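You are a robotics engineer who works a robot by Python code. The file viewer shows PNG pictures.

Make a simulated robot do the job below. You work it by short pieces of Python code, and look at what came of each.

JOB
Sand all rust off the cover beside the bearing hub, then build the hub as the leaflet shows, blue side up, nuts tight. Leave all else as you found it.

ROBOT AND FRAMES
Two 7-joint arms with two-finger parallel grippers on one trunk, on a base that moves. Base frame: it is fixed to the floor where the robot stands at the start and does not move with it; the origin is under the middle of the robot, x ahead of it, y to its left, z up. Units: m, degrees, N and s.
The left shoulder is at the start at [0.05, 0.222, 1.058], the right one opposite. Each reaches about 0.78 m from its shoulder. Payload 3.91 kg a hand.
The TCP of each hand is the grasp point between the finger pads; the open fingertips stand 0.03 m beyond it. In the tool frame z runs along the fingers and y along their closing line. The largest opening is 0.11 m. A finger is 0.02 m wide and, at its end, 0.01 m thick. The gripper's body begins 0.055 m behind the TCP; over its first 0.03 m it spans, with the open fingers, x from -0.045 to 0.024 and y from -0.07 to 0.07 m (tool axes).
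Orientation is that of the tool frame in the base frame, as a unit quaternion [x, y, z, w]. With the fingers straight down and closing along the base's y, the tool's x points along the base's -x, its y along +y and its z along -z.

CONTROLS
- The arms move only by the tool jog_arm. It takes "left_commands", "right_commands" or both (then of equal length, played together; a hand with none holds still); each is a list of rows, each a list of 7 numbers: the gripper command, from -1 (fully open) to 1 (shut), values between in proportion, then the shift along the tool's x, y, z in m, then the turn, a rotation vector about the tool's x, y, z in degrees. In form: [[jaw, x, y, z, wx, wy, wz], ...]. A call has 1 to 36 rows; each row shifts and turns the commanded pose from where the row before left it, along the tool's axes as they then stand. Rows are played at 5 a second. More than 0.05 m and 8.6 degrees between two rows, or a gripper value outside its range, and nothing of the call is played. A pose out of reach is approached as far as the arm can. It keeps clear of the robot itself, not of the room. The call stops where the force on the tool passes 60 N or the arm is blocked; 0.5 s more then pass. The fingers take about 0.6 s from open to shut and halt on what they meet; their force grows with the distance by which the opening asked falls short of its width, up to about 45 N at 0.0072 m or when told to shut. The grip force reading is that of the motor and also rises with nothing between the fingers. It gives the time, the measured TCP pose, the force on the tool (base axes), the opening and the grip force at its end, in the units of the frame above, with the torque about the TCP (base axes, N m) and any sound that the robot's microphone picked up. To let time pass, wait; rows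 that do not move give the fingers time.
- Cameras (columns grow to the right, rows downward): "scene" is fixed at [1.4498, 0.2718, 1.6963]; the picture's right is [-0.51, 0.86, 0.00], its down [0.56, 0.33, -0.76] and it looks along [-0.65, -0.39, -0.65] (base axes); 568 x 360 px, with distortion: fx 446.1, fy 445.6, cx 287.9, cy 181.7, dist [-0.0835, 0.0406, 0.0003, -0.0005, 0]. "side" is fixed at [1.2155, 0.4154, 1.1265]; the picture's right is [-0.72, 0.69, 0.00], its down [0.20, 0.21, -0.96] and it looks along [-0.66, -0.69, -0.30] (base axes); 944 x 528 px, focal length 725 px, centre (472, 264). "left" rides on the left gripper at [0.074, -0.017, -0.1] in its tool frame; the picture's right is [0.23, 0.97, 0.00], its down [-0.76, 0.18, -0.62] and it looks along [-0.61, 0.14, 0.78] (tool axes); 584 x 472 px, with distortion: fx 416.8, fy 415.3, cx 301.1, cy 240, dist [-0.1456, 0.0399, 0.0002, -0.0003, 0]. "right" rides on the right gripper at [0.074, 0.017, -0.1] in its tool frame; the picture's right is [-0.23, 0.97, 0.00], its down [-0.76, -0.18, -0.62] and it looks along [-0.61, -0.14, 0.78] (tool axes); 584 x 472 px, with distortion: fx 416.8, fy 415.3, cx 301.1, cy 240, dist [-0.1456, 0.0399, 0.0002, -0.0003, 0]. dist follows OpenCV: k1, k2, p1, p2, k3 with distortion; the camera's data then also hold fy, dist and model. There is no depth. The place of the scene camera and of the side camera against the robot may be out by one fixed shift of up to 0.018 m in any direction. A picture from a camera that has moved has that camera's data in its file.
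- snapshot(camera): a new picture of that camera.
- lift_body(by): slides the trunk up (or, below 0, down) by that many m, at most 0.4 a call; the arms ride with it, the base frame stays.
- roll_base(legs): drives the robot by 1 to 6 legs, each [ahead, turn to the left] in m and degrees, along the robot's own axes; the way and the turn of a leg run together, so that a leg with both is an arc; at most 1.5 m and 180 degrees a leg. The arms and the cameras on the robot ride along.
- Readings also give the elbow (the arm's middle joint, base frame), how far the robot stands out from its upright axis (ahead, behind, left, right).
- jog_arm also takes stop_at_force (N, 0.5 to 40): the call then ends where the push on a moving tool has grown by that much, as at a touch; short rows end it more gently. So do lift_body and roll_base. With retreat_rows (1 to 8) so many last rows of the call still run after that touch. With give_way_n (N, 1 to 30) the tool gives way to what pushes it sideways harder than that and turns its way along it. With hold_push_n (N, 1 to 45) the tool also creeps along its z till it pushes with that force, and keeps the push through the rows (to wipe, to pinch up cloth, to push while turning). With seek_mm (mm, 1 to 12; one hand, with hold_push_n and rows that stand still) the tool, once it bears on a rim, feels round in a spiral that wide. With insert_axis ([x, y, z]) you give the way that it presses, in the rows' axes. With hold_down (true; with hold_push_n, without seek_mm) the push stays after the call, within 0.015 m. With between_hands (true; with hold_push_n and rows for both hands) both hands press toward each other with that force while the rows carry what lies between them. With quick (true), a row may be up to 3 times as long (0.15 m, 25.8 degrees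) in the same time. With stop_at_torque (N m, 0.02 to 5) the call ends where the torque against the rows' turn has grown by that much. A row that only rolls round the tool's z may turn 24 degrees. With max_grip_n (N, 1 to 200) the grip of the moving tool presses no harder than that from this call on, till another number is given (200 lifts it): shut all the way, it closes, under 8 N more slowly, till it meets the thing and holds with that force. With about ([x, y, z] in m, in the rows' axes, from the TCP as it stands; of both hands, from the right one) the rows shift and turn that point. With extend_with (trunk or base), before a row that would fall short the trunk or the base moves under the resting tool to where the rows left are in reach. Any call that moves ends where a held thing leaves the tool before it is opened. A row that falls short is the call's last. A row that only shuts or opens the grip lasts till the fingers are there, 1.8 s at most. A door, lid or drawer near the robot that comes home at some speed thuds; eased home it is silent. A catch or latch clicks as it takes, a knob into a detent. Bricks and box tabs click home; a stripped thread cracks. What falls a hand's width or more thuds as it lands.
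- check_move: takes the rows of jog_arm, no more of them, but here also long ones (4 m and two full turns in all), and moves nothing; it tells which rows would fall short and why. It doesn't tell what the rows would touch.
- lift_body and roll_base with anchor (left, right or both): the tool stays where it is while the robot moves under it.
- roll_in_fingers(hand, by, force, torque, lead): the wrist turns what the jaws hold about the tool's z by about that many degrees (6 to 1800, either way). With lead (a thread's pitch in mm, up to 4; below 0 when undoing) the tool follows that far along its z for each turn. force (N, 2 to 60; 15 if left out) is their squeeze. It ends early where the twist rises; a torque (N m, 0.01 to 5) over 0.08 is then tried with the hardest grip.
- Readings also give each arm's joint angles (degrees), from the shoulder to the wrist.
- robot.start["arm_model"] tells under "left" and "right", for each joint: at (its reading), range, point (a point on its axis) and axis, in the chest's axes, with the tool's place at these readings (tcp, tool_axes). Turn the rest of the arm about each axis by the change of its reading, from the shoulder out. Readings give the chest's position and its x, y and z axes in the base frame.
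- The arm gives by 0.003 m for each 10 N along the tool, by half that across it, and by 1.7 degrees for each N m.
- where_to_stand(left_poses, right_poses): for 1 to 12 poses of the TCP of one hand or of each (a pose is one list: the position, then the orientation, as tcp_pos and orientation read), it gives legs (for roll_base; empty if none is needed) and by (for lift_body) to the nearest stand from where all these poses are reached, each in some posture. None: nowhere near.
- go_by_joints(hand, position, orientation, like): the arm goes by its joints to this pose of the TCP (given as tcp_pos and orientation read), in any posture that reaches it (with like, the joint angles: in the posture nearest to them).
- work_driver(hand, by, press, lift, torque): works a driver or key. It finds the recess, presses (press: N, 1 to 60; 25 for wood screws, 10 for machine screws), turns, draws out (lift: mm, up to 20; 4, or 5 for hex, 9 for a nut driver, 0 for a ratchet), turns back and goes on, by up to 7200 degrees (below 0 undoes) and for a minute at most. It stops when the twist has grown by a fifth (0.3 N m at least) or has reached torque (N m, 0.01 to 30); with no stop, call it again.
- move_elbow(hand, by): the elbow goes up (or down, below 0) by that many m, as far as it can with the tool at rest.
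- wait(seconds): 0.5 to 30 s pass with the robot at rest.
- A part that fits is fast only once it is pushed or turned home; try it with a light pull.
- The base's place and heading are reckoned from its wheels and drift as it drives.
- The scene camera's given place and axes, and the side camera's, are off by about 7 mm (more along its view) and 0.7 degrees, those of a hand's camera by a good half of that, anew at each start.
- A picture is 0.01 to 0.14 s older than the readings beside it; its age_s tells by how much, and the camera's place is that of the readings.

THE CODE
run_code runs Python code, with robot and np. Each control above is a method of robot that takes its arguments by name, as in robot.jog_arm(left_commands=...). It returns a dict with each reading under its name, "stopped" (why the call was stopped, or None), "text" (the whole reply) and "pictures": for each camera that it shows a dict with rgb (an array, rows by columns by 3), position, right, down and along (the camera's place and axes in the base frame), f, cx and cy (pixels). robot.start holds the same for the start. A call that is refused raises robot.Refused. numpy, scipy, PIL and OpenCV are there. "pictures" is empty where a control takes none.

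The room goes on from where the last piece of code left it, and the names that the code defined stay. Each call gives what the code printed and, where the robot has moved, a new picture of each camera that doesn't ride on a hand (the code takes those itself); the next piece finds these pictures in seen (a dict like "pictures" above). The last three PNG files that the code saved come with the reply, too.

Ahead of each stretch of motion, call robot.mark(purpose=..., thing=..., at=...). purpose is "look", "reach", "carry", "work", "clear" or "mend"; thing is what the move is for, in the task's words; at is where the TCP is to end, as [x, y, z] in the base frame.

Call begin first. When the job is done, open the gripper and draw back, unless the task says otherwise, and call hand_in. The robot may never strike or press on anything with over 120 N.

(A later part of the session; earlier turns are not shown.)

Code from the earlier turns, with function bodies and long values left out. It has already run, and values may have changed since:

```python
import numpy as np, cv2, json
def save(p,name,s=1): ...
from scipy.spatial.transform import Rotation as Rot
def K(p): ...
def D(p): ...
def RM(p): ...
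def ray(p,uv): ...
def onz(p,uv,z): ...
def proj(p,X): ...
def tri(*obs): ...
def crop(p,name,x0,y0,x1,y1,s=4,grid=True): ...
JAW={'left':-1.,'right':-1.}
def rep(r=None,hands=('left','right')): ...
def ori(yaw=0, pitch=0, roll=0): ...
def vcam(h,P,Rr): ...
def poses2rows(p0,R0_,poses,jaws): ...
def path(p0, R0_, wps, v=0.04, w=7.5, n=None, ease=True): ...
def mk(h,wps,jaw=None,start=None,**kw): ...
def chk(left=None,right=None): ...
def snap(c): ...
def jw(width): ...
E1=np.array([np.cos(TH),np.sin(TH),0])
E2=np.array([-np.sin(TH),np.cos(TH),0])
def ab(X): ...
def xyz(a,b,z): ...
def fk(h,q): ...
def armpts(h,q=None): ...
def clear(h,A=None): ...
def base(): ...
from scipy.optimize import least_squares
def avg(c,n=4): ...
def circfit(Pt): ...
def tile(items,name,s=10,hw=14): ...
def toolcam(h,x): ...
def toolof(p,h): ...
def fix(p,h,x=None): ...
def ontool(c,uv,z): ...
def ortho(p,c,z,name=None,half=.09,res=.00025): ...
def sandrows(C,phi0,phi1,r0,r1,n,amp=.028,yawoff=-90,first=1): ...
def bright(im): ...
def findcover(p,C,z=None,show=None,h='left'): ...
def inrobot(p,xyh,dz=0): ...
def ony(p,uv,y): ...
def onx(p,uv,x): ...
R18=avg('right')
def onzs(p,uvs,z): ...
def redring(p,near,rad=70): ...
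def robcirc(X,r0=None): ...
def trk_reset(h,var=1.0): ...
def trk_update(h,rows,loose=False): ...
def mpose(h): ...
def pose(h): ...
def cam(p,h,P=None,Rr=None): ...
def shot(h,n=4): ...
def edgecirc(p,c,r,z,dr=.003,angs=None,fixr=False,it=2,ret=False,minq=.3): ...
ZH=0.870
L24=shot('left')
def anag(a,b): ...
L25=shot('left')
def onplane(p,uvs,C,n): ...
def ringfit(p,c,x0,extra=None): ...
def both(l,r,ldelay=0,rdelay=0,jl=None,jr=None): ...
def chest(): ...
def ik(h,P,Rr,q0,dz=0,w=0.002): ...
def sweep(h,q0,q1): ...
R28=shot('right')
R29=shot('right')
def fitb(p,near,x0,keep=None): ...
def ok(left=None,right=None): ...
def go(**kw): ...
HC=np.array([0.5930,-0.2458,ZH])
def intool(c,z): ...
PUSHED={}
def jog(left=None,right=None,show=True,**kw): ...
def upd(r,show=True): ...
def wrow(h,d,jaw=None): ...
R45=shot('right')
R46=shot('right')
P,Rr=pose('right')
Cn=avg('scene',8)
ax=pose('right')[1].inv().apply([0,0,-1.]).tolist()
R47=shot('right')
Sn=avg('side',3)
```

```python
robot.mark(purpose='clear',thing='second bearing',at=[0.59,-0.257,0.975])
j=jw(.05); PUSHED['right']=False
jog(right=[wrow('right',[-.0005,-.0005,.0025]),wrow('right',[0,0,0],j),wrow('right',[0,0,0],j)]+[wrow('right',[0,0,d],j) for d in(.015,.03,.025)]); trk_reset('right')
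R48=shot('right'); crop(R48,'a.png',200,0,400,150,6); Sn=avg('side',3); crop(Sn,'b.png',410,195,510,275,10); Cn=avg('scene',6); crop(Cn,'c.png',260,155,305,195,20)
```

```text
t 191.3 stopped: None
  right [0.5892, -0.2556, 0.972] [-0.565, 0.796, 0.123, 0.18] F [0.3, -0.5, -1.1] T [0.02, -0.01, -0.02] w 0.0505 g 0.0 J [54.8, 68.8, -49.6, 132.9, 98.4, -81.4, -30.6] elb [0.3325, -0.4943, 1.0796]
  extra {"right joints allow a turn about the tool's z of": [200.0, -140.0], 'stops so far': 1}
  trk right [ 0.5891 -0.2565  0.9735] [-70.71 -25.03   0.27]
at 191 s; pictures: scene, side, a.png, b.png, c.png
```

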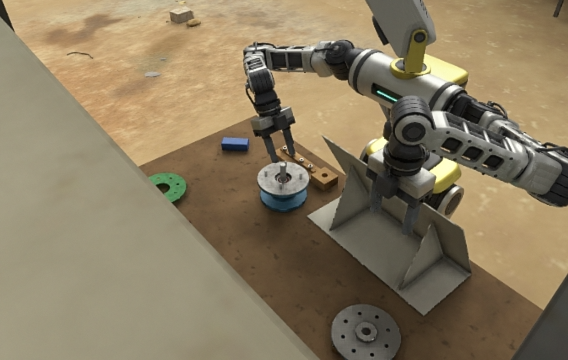

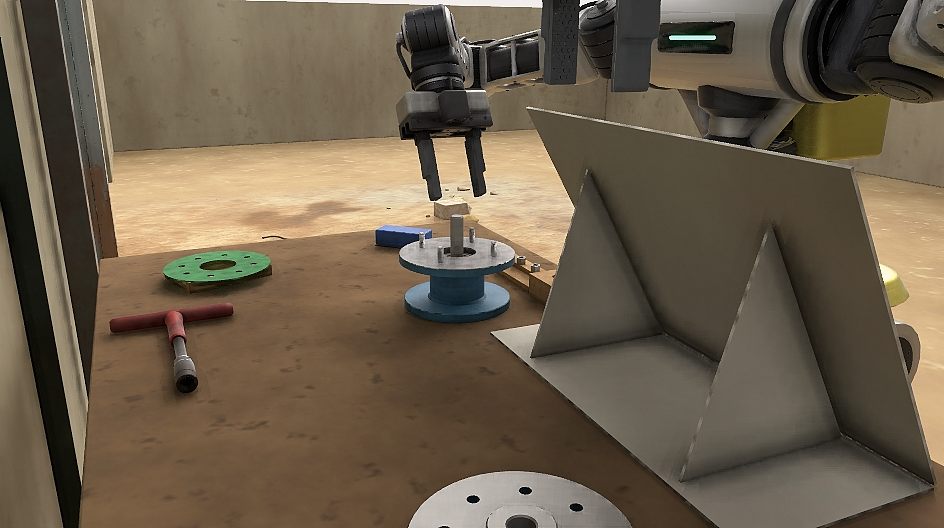

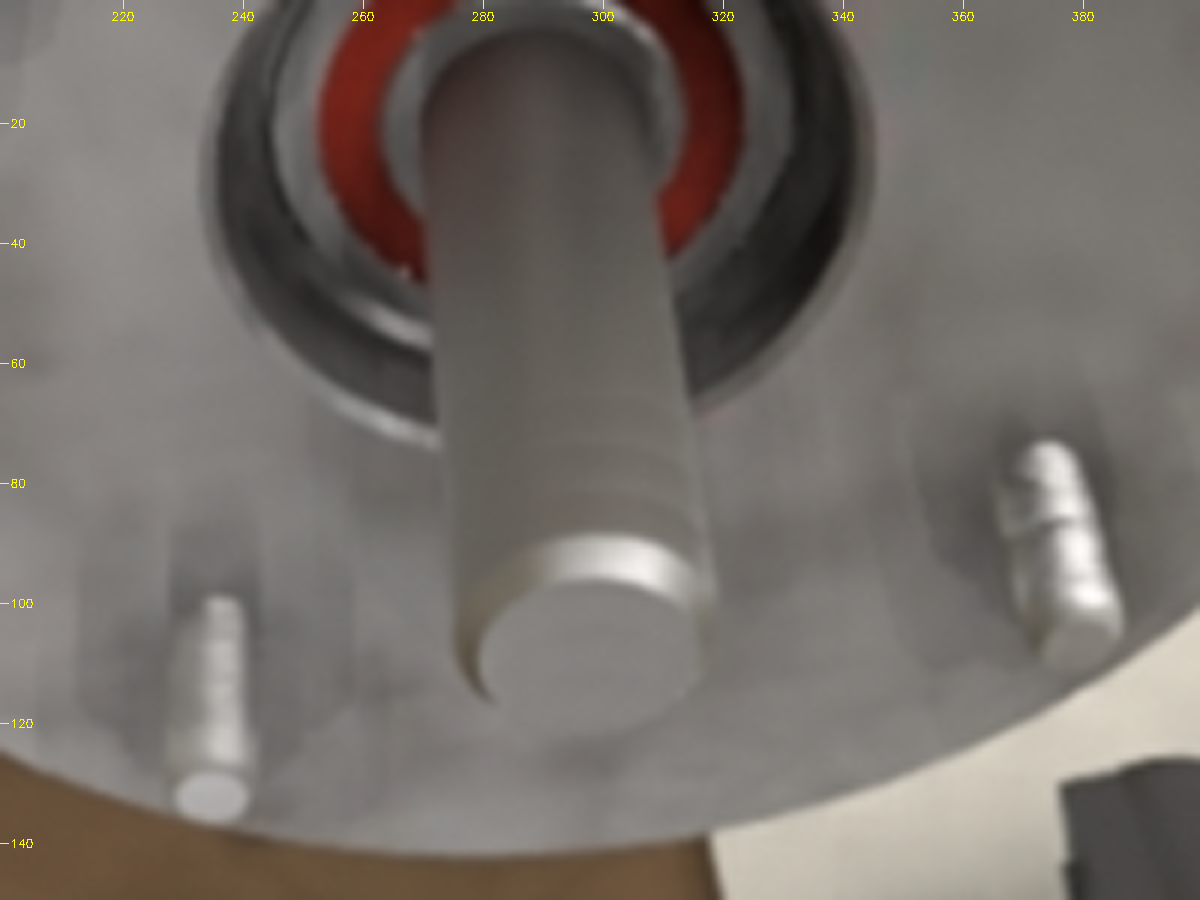

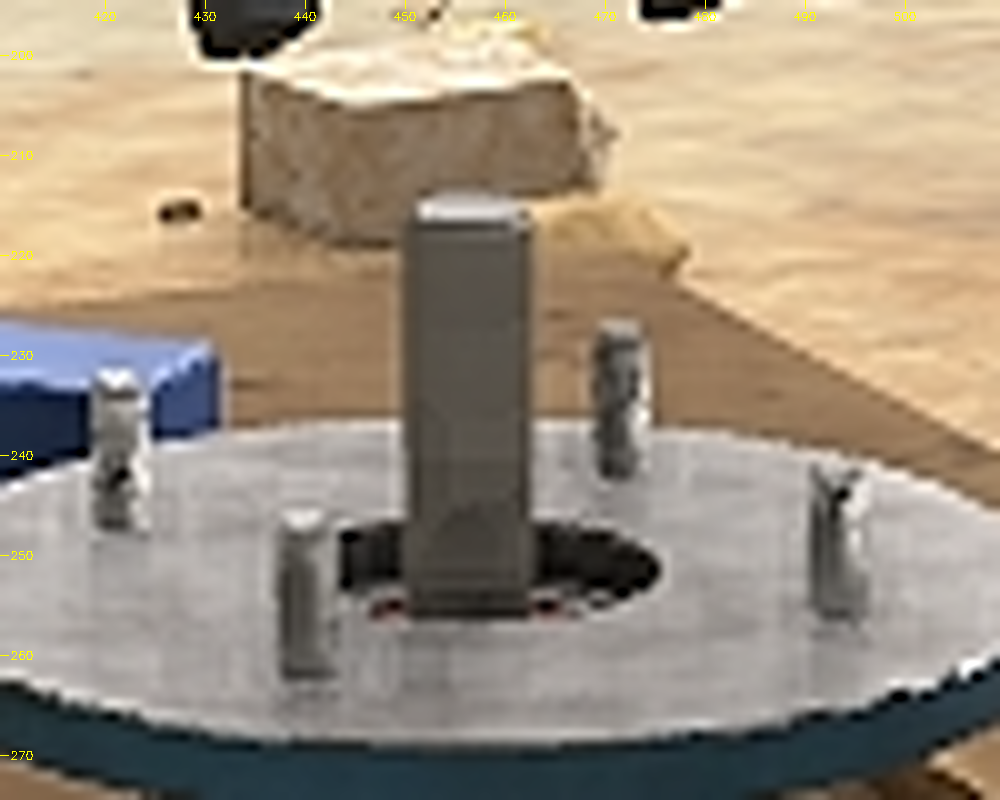

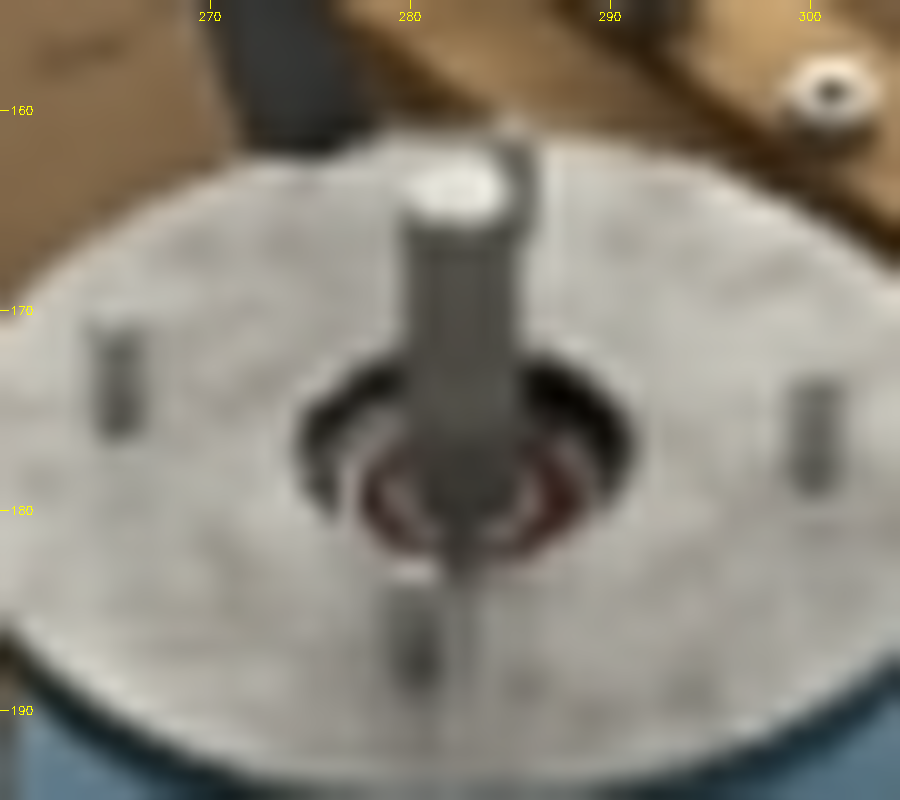

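```python
for z in(.860,.863,.866): print(z,circfit(onzs(R48,[(252.5,20),(255,8),(257,35),(268,45),(323.5,15),(321,5),(320,31),(312,41)],z)))
print('rim',edgecirc(R48,HC,.0747,ZH,.004,it=4))
g=fix(R18,'right')
for z in(.815,.818,.821):
    GC=onz(g,(323,251.5),z); o=edgecirc(g,GC,.074,z,.006,it=3); i=edgecirc(g,GC,.025,z,.004,it=3); print(z,o,i)
GC=np.r_[edgecirc(g,onz(g,(323,251.5),.818),.074,.818,.006,it=3)[0],.818]; print(ab(GC))
for uv in((328,204),(275,232),(326.7,225),(300.5,232),(289,250),(297,269),(320,277),(344,271.5),(357,254.5),(351,235)):
    d=onz(g,uv,.818)-GC; print(uv,round(np.degrees(np.arctan2(d@E2,d@E1)),1),np.linalg.norm(d).round(4))
crop(Sn,'a.png',155,240,285,300,9)
# studs from the two left-camera views
for p,uvs in((L24,[(203.5,42.5),(455,113)]),(L25,[(195,53),(465,128)]),(R29,[(185,88),(437,74),(411,263)]),(R28,[(161.5,51),(404.5,199),(229,227)])):
    print([ (lambda d:(round(np.degrees(np.arctan2(d@E2,d@E1)),1),np.linalg.norm(d[:2]).round(4)))(onz(p,uv,.8905)-np.r_[edgecirc(p,HC,.0747,ZH,.004,it=3)[0],0]) for uv in uvs])
```

```text
0.86 (array([ 0.59382361, -0.24504128]), np.float64(0.016338818612755563), np.float64(0.00011450070466026419))
0.863 (array([ 0.5928793 , -0.24688509]), np.float64(0.01605359563021274), np.float64(0.00011250189230567129))
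0.866 (array([ 0.591935  , -0.24872891]), np.float64(0.015768372647669667), np.float64(0.00011050307994856998))
rim (array([ 0.59358, -0.24543]), 0.07482, 68, 70)
0.815 (array([ 0.77441, -0.57366]), 0.07576, 81, 120) (array([ 0.77396, -0.57355]), 0.02558, 105, 120)
0.818 (array([ 0.77216, -0.57243]), 0.07528, 81, 120) (array([ 0.77171, -0.57233]), 0.02541, 106, 120)
0.821 (array([ 0.76989, -0.57121]), 0.07481, 81, 120) (array([ 0.76946, -0.57111]), 0.02525, 104, 120)
[ 0.9233 -0.2674  0.818 ]
(328, 204) 165.0 0.0863
(275, 232) -130.8 0.0793
(326.7, 225) 163.6 0.0507
(300.5, 232) -151.1 0.0504
(289, 250) -107.1 0.0505
(297, 269) -61.0 0.0516
(320, 277) -15.6 0.0511
(344, 271.5) 28.5 0.0517
(357, 254.5) 72.8 0.0512
(351, 235) 117.5 0.0511
[(np.float64(-138.1), np.float64(0.0504)), (np.float64(133.4), np.float64(0.0506))]
[(np.float64(-138.5), np.float64(0.0507)), (np.float64(133.6), np.float64(0.0511))]
[(np.float64(-47.3), np.float64(0.0508)), (np.float64(-135.8), np.float64(0.0507)), (np.float64(133.5), np.float64(0.0488))]
[(np.float64(-137.0), np.float64(0.0509)), (np.float64(43.6), np.float64(0.0493)), (np.float64(-47.3), np.float64(0.0494))]
at 191 s; pictures: a.png
```

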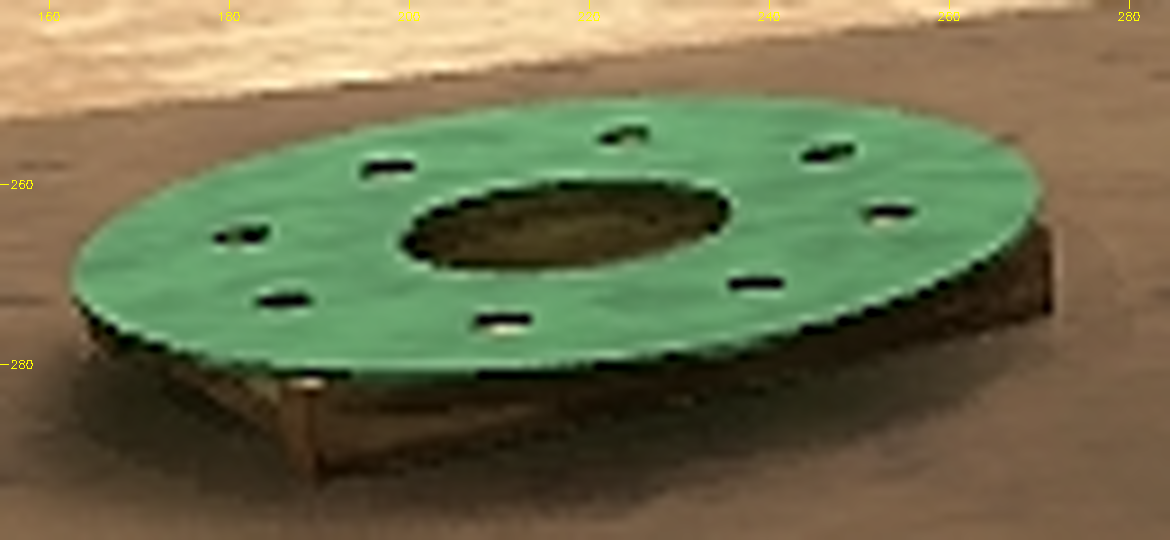

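```python
def uvec(ang): return np.cos(np.radians(ang))*E1+np.sin(np.radians(ang))*E2
def gori(uang,lam=8): return ori(-20.4+uang-180-90)*Rot.from_euler('x',-lam,degrees=True)
OG=gori(197); print(OG.apply([0,1,0]),uvec(197),OG.apply([0,0,1]))
Mg=GC+0.0485*uvec(197); Tg=Mg-0.023*OG.apply([0,0,1])
robot.mark(purpose='reach',thing='gasket',at=Tg.round(3).tolist())
rows=mk('right',[(xyz(.74,-.13,.98),ori(10,12)),(Tg+[0,0,.07],OG)],jaw=jw(.066),v=.04,w=8.2)
go(right=rows); print(clear('right'))
R49=shot('right'); save(R49,'a.png',2)
```

```text
[ 0.98852503 -0.05872921  0.1391731 ] [-0.99823983  0.05930637 -0.        ] [ 0.13892813 -0.00825385 -0.99026807]
t 196.5 stopped: None
  right [0.7222, -0.5693, 0.9102] [0.724, 0.687, 0.047, 0.047] F [0.2, 0.4, -0.9] T [0.02, 0.0, 0.0] w 0.0665 g 0.1 J [65.9, 50.8, -53.1, 61.4, 70.2, -90.4, 77.8] elb [0.4255, -0.4729, 1.067]
  extra {"right joints allow a turn about the tool's z of": [100.0, -250.0], 'stops so far': 1}
  trk right [ 0.7215 -0.5693  0.9105] [93.19  0.1  -7.81]
[0.28, 0.367, 0.436]
at 197 s; pictures: scene, side, a.png
```

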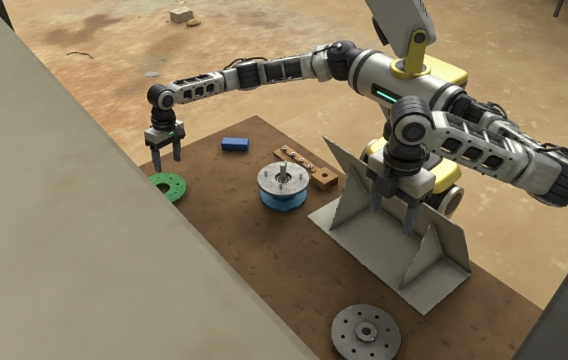

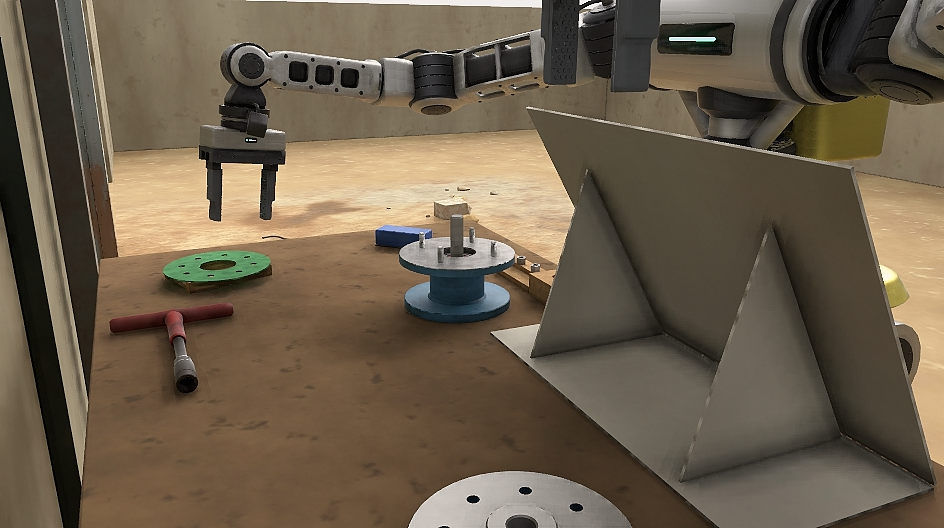

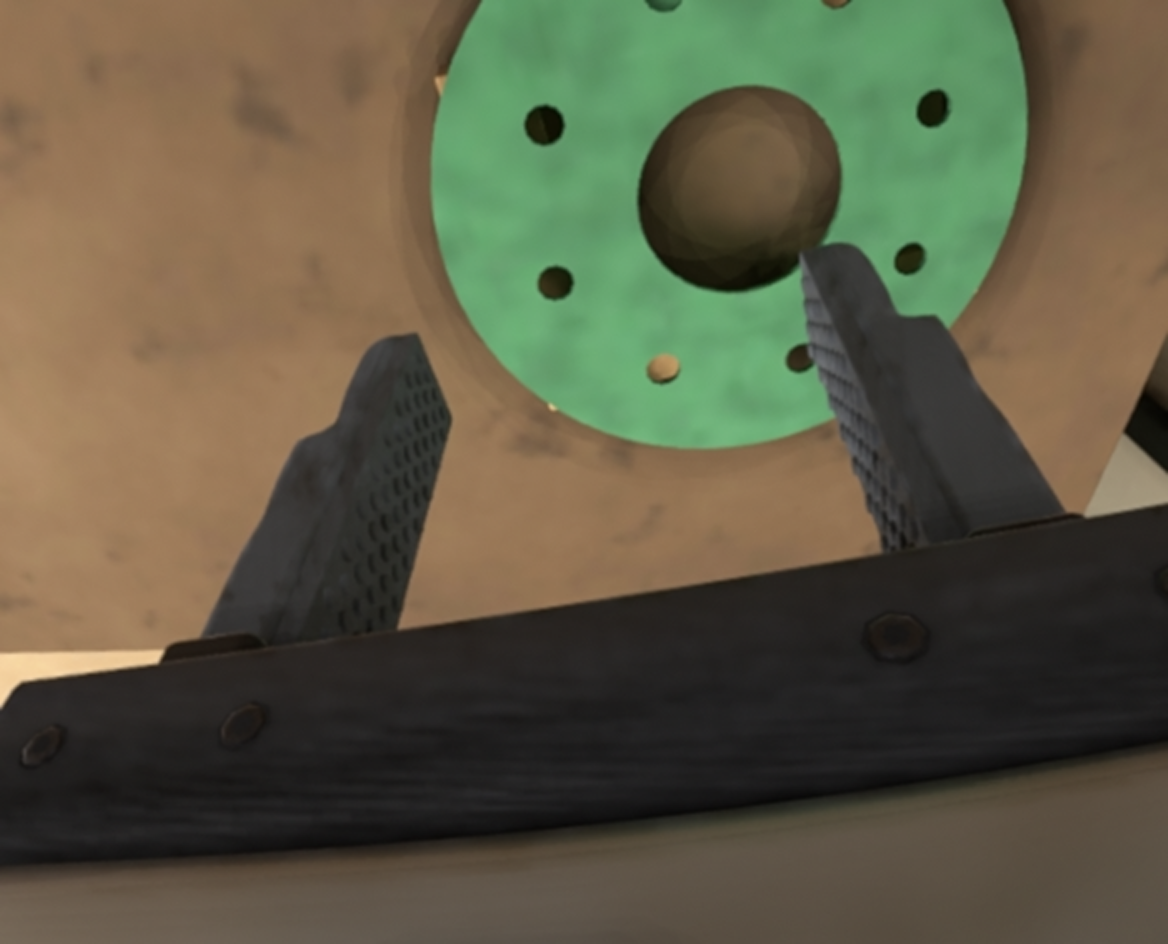

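```python
def gholes(p):
    im=cv2.resize(np.asarray(p['rgb']).astype(np.float32),None,fx=4,fy=4,interpolation=cv2.INTER_CUBIC)
    s=im[...,1]-im[...,0]; thr=0.45*np.percentile(s[s>15],60)
    m=(s>thr).astype(np.uint8)
    cs,hi=cv2.findContours(m,cv2.RETR_CCOMP,cv2.CHAIN_APPROX_NONE); H=[]
    for c,h in zip(cs,hi[0]):
        a=cv2.contourArea(c)
        if h[3]>=0 and 1200<a<16000 and len(c)>20:
            e=cv2.fitEllipse(c)
            if abs(a/(np.pi/4*e[1][0]*e[1][1])-1)<.04: H.append((c[:,0]+.5)/4-.5)
    return H
def holefit(p,H,C0,free=True,Rb=.0506):
    C0=np.array(C0,float)
    def cen(x):
        n=np.array([x[4],x[5],1.]) if free else np.array([0,0,1.]); n=n/np.linalg.norm(n)
        e1=E1-n*(E1@n);e1/=np.linalg.norm(e1);e2=np.cross(n,e1); out=[];rs=[]
        for c in H:
            X=onplane(p,c,x[:3],n)-x[:3]; q=circfit(np.c_[X@e1,X@e2]); out.append(q[0]); rs.append(q[1])
        return np.array(out),rs
    o,_=cen(np.r_[C0,0,0,0]); an=np.arctan2(o[:,1],o[:,0]); a0=np.angle(np.exp(8j*an).mean())/8; k=np.round((an-a0)/(np.pi/4))
    def res(x):
        o,_=cen(x); t=x[3]+k*np.pi/4; return np.r_[(o-Rb*np.c_[np.cos(t),np.sin(t)]).ravel()*1000,x[4:]*(1 if free else 10)]
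    s=least_squares(res,np.r_[C0,a0,0,0],x_scale=[.001]*3+[.02]*3)
    print('n',len(H),'C',s.x[:3].round(4),'angle mod45',round(np.degrees(s.x[3])%45,2),'tilt',np.degrees(s.x[4:]).round(2),'res',np.abs(s.fun).max().round(2),'hole r',np.round(cen(s.x)[1],4))
    return s.x
H=gholes(R49); x=holefit(R49,H,GC,False); x2=holefit(R49,H,GC)
print(edgecirc(R49,x[:2],.074,x[2],.003),edgecirc(R49,x[:2],.025,x[2],.003))
```

```text
n 5 C [ 0.7654 -0.5762  0.8168] angle mod45 28.39 tilt [0. 0.] res 0.2 hole r [0.0047 0.0043 0.0042 0.0043 0.0042]
n 5 C [ 0.7653 -0.5764  0.8161] angle mod45 28.59 tilt [-0.72  0.64] res 0.11 hole r [0.0047 0.0043 0.0041 0.0044 0.0041]
(array([ 0.76561, -0.57661]), 0.07461, 77, 84) (array([ 0.76516, -0.57606]), 0.02564, 104, 120)
at 197 s; pictures: none, as the robot has not moved
```

```python
GC=np.array([0.7654,-0.5763,0.8157])
Mg=GC+0.0491*uvec(197); Tg=Mg-0.023*OG.apply([0,0,1])
go(right=mk('right',[(Tg+[0,0,.02],OG),(Tg,OG)],jaw=jw(.063),v=.022))
R50=shot('right'); save(R50,'a.png',2); H=gholes(R50); x=holefit(R50,H,GC,False)
P,Rr=pose('right'); print('centre in tool',Rr.inv().apply(x[:3]-[0,0,.001]-P).round(4),'wanted',OG.inv().apply(GC-Tg).round(4))
Sn=avg('side',3); crop(Sn,'b.png',155,225,300,305,8)
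```

```text
t 198.0 stopped: None
  right [0.715, -0.5711, 0.8374] [0.727, 0.683, 0.047, 0.051] F [0.4, 1.2, 0.8] T [-0.01, 0.0, -0.01] w 0.0634 g 0.1 J [57.8, 50.0, -52.9, 58.9, 68.9, -81.2, 76.3] elb [0.4202, -0.4675, 1.0394]
  extra {"right joints allow a turn about the tool's z of": [100.0, -250.0], 'stops so far': 1}
  trk right [ 0.7139 -0.5724  0.8381] [ 9.346e+01 -3.000e-02 -7.980e+00]
n 4 C [ 0.7651 -0.5743  0.8164] angle mod45 28.47 tilt [0. 0.] res 0.17 hole r [0.0045 0.0042 0.0039 0.0044]
centre in tool [0.0012 0.0476 0.0296] wanted [0.     0.0486 0.0298]
at 198 s; pictures: scene, side, a.png, b.png
```

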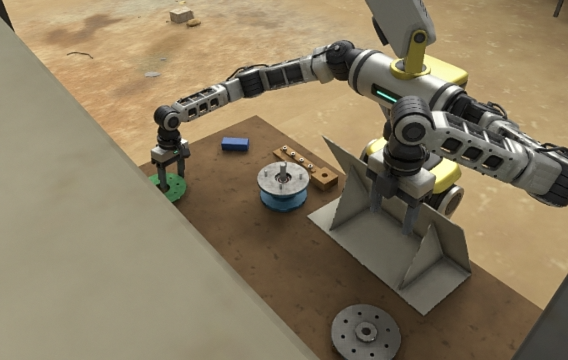

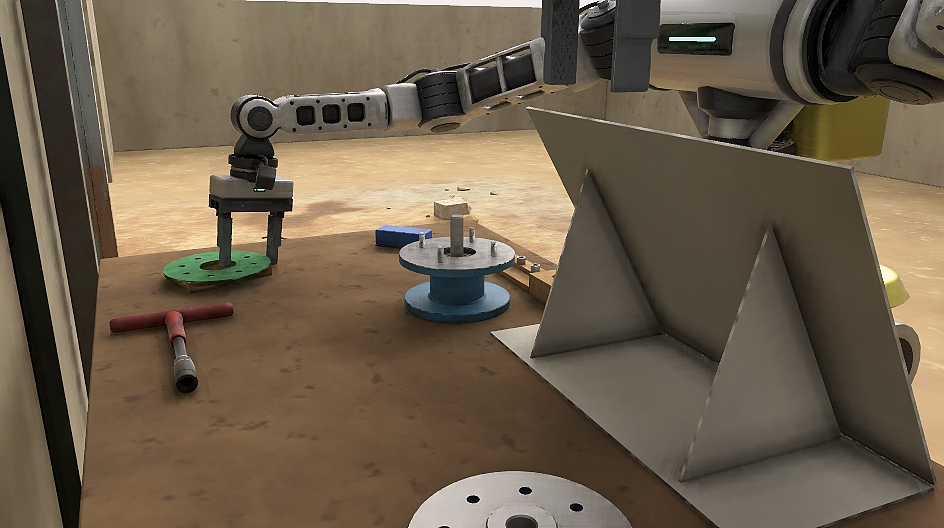

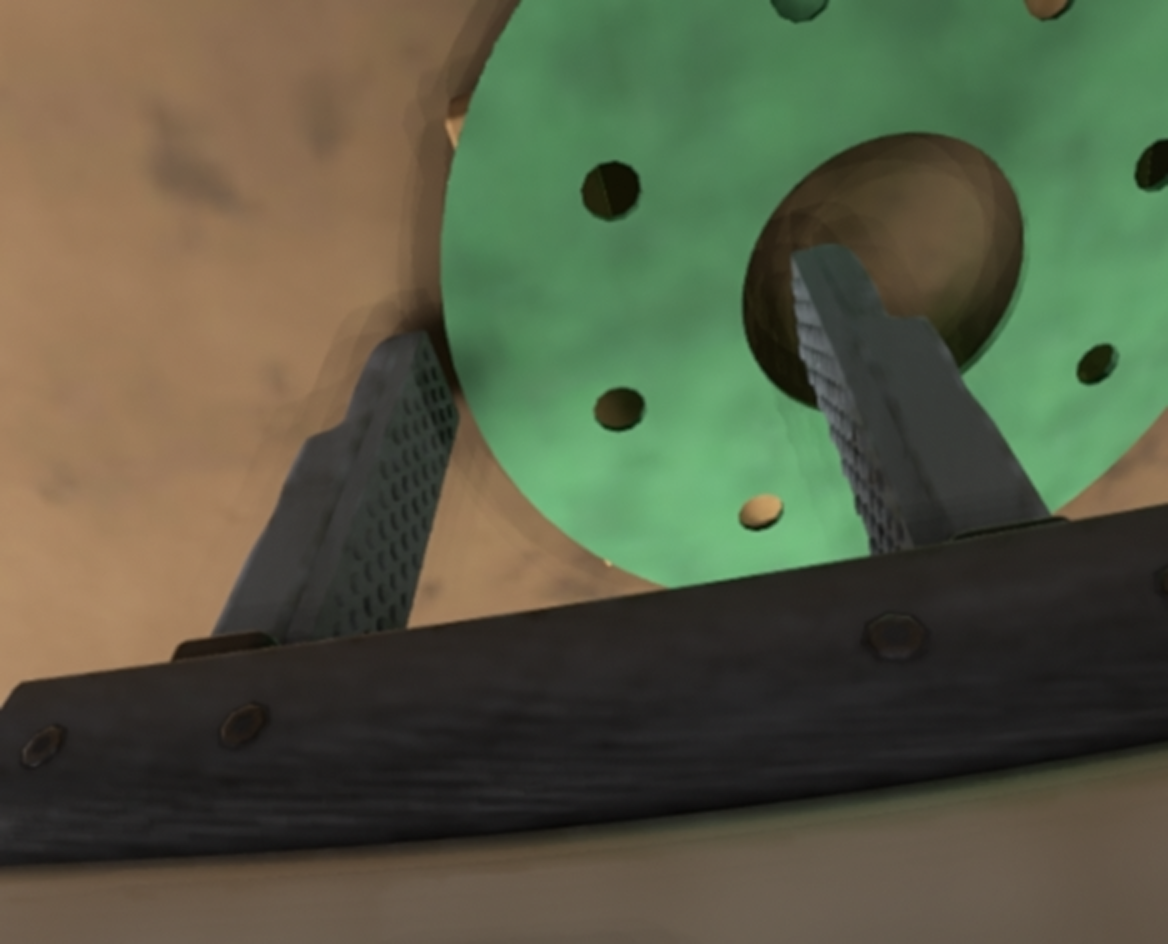

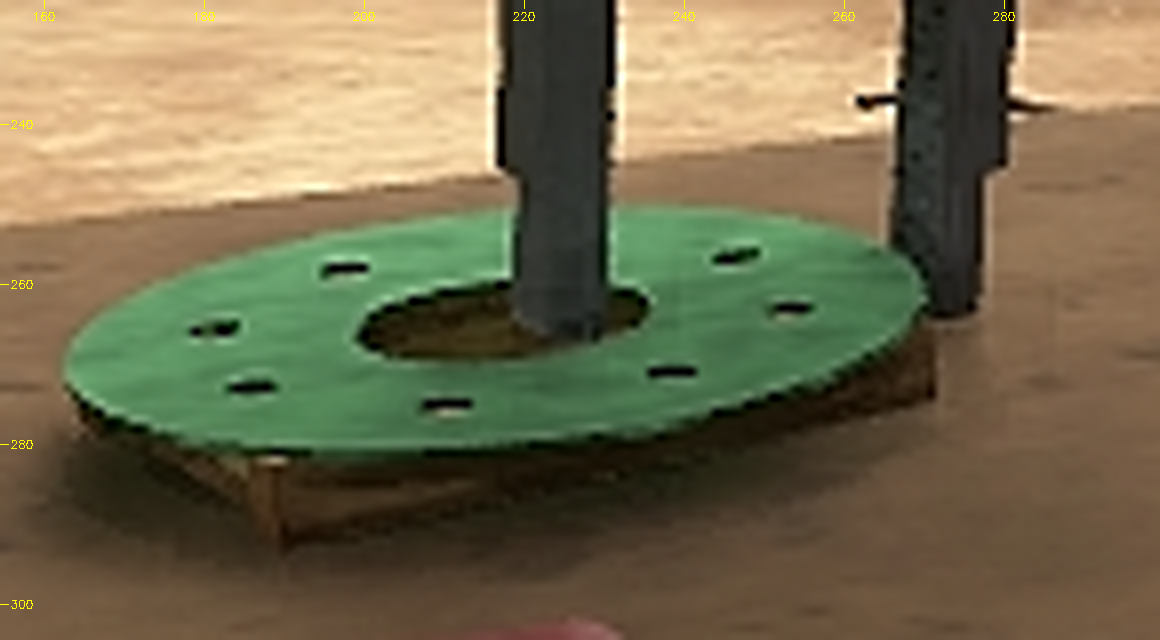

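```python
jog(right=[[jw(.059),.0012,-.001,.0005,0,0,0],[1,0,0,0,0,0,0]],max_grip_n=20)
R51=shot('right'); H=gholes(R51); x=holefit(R51,H,GC)
robot.mark(purpose='carry',thing='gasket onto the studs',at=[0.567,-0.289,0.905])
P,Rr=pose('right'); go(right=mk('right',[(P+[0,0,.05],Rr)],v=.025))
R52=shot('right'); H=gholes(R52); x=holefit(R52,H,GC+[0,0,.05]); save(R52,'a.png',2)
```

```text
t 199.3 stopped: None
  right [0.7143, -0.5717, 0.8371] [0.727, 0.683, 0.047, 0.052] F [0.8, 0.1, 0.4] T [-0.02, 0.02, -0.01] w 0.0481 g 16.9 J [57.6, 50.1, -52.9, 59.4, 69.0, -81.1, 76.5] elb [0.4183, -0.4675, 1.0423]
  extra {"right joints allow a turn about the tool's z of": [100.0, -250.0], 'stops so far': 1}
  trk right [ 0.7134 -0.5713  0.8373] [ 9.35e+01 -6.00e-02 -8.00e+00]
n 4 C [ 0.7656 -0.5748  0.8151] angle mod45 28.34 tilt [-0.39  0.53] res 0.11 hole r [0.0045 0.0042 0.0039 0.0044]
t 200.5 stopped: None
  right [0.7112, -0.5714, 0.8872] [0.727, 0.683, 0.046, 0.051] F [-0.8, -0.9, -0.6] T [0.0, 0.04, -0.03] w 0.0481 g 17.1 J [61.4, 52.4, -51.3, 63.5, 69.4, -87.7, 78.1] elb [0.4155, -0.4736, 1.0551]
  extra {"right joints allow a turn about the tool's z of": [100.0, -250.0], 'stops so far': 1}
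  trk right [ 0.7128 -0.5713  0.8873] [ 9.352e+01 -8.000e-02 -7.970e+00]
n 4 C [ 0.765  -0.575   0.8647] angle mod45 28.35 tilt [-0.42  0.85] res 0.01 hole r [0.0045 0.0047 0.0044 0.0047]
at 200 s; pictures: scene, side, a.png
```

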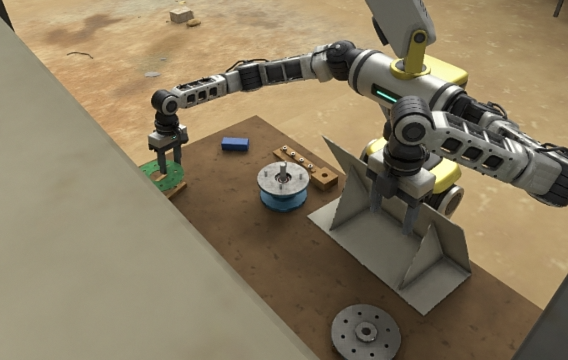

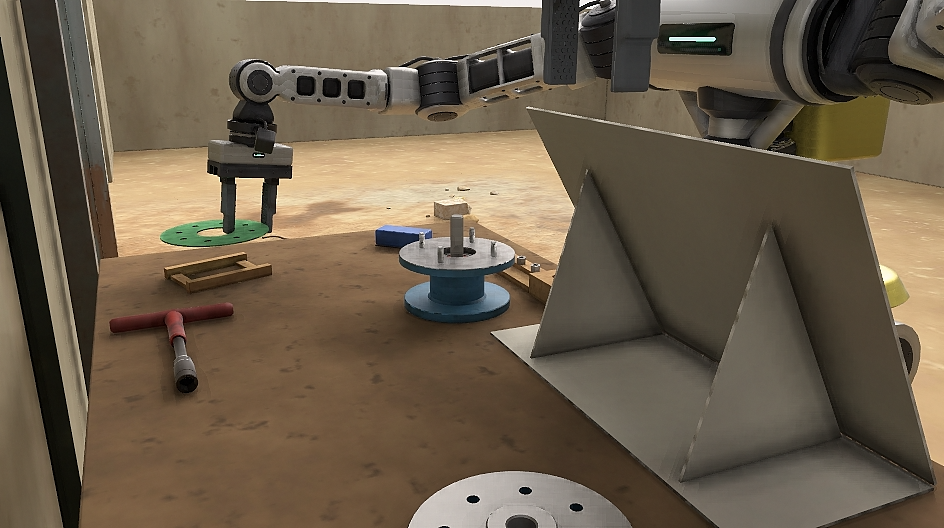

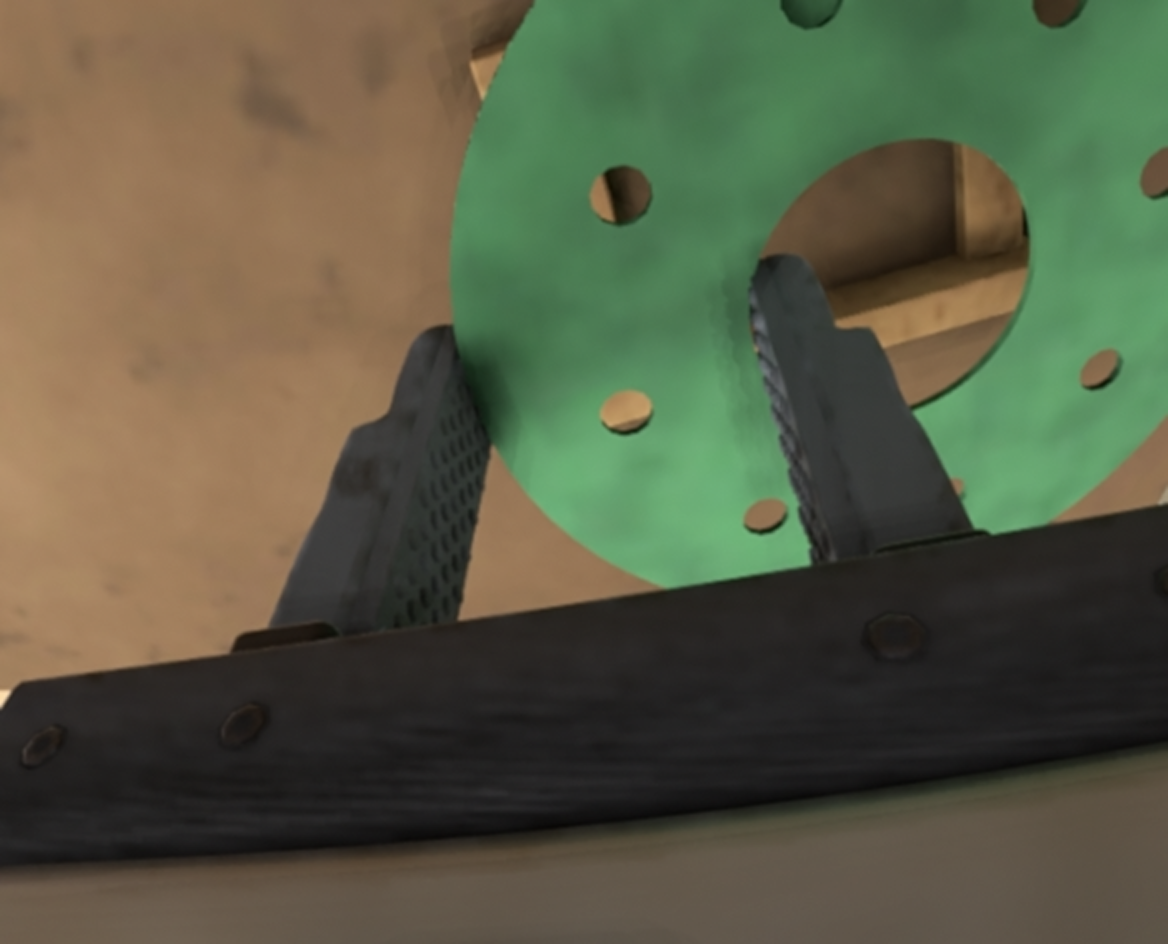

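```python
P,Rr=pose('right'); GT=Rr.inv().apply(x[:3]-P); print(GT)
HC=np.array([0.5930,-0.2460,ZH])
OG2=Rot.from_euler('z',43.0+45-28.35,degrees=True)*Rr
def gpose(C,o): return (np.array(C)-o.apply(GT),o)
OGm=Rot.from_euler('z',35,degrees=True)*Rr
rows=mk('right',[gpose(xyz(.76,-.12,.95),OGm),gpose([HC[0],HC[1],.94],OG2)],v=.04)
go(right=rows); print(clear('right'))
R53=shot('right'); save(R53,'a.png',2); Sn=avg('side',3); crop(Sn,'b.png',385,165,530,280,8)
H=gholes(R53); x=holefit(R53,H,[HC[0],HC[1],.94])
```

```text
[-0.0004525   0.04867235  0.0296215 ]
t 203.1 stopped: None
  right [0.5611, -0.2892, 0.9617] [0.29, 0.954, 0.07, 0.022] F [-0.1, 0.2, 0.4] T [-0.04, 0.01, 0.02] w 0.0477 g 16.6 J [55.0, 68.8, -49.4, 137.7, 89.1, -95.6, 78.6] elb [0.3318, -0.492, 1.0812]
  extra {"right joints allow a turn about the tool's z of": [90.0, -250.0], 'stops so far': 1}
  trk right [ 0.5627 -0.2892  0.9623] [33.86 -0.08 -8.06]
[0.287, 0.195, 0.159]
n 4 C [ 0.592  -0.2459  0.9404] angle mod45 42.87 tilt [-0.38 -0.11] res 0.05 hole r [0.0046 0.0046 0.0045 0.0044]
at 203 s; pictures: scene, side, a.png, b.png
```

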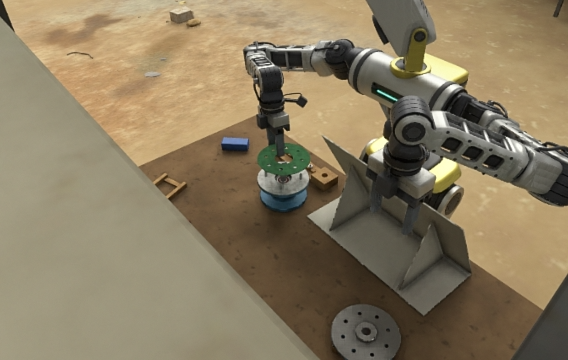

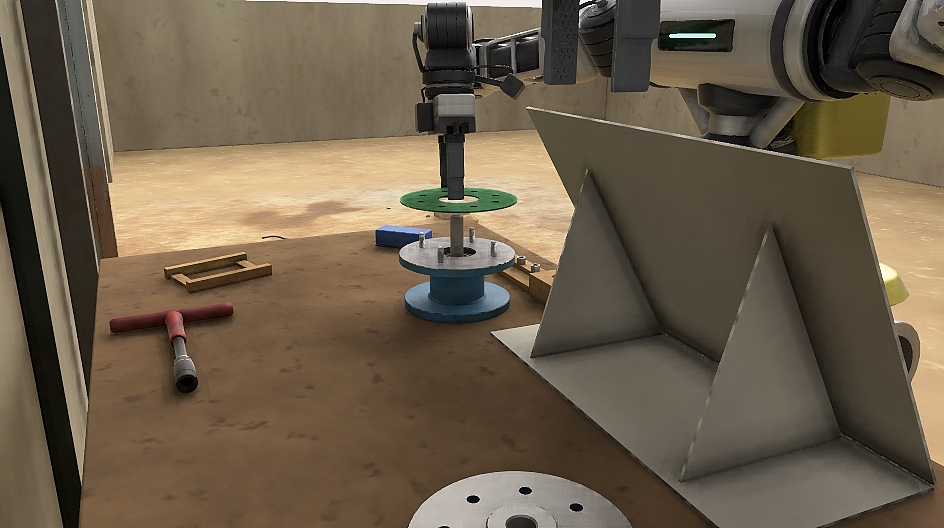

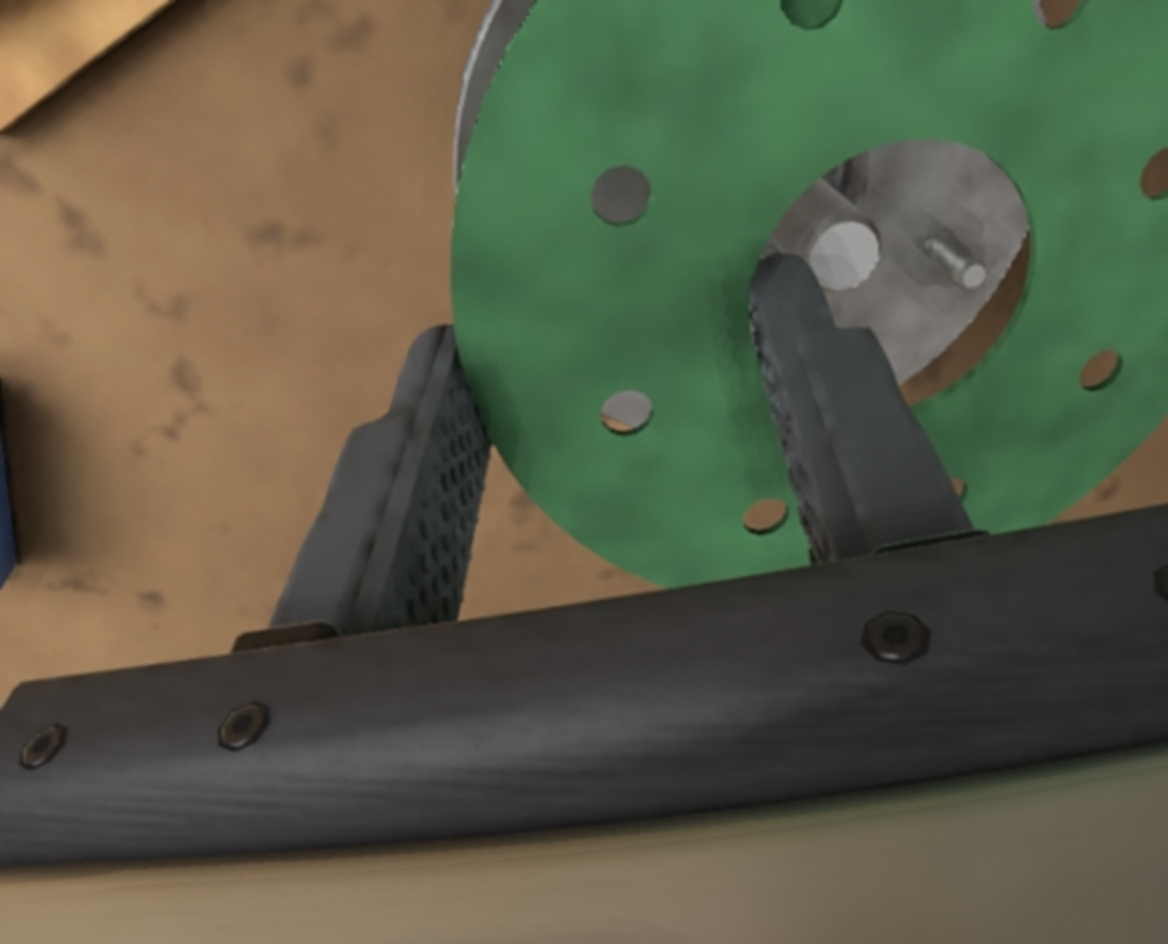

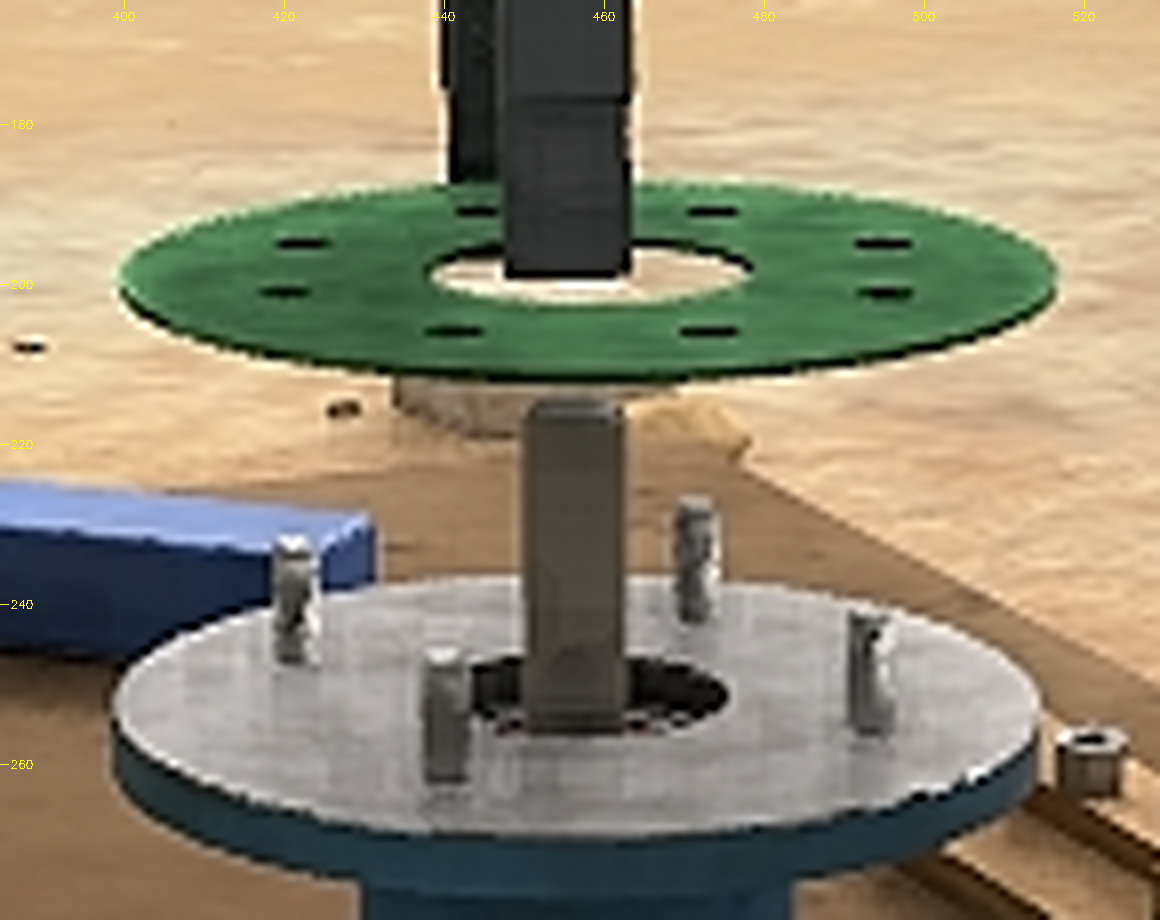

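```python
import inspect
print(pose('right'), JAW, GT, OG2.as_quat() if hasattr(OG2,'as_quat') else OG2)
```

```text
(array([ 0.56267636, -0.28917526,  0.96229544]), Rotation.from_matrix(array([[-0.8304187 ,  0.55146108,  0.07934388],
                            [ 0.55713792,  0.8223236 ,  0.11567733],
                            [-0.0014548 ,  0.1402661 , -0.99011277]]))) {'left': -0.18181818181818188, 'right': 1.0} [-0.0004525   0.04867235  0.0296215 ] [0.2905125 0.954344  0.0662669 0.0209457]
at 203 s; pictures: none, as the robot has not moved
```

```python
S=avg('side',6); R=shot('right'); 
crop(S,'a.png',390,130,530,270,6); save(R,'b.png',2); save(avg('scene'),'c.png',2)
print(mpose('right'))
```

```text
(array([ 0.5611, -0.2892,  0.9617]), Rotation.from_matrix(array([[-0.83076431,  0.55046018,  0.08260904],
                            [ 0.55662265,  0.82192877,  0.12084834],
                            [-0.00137655,  0.14637855, -0.98922769]])))
at 203 s; pictures: a.png, b.png, c.png
```

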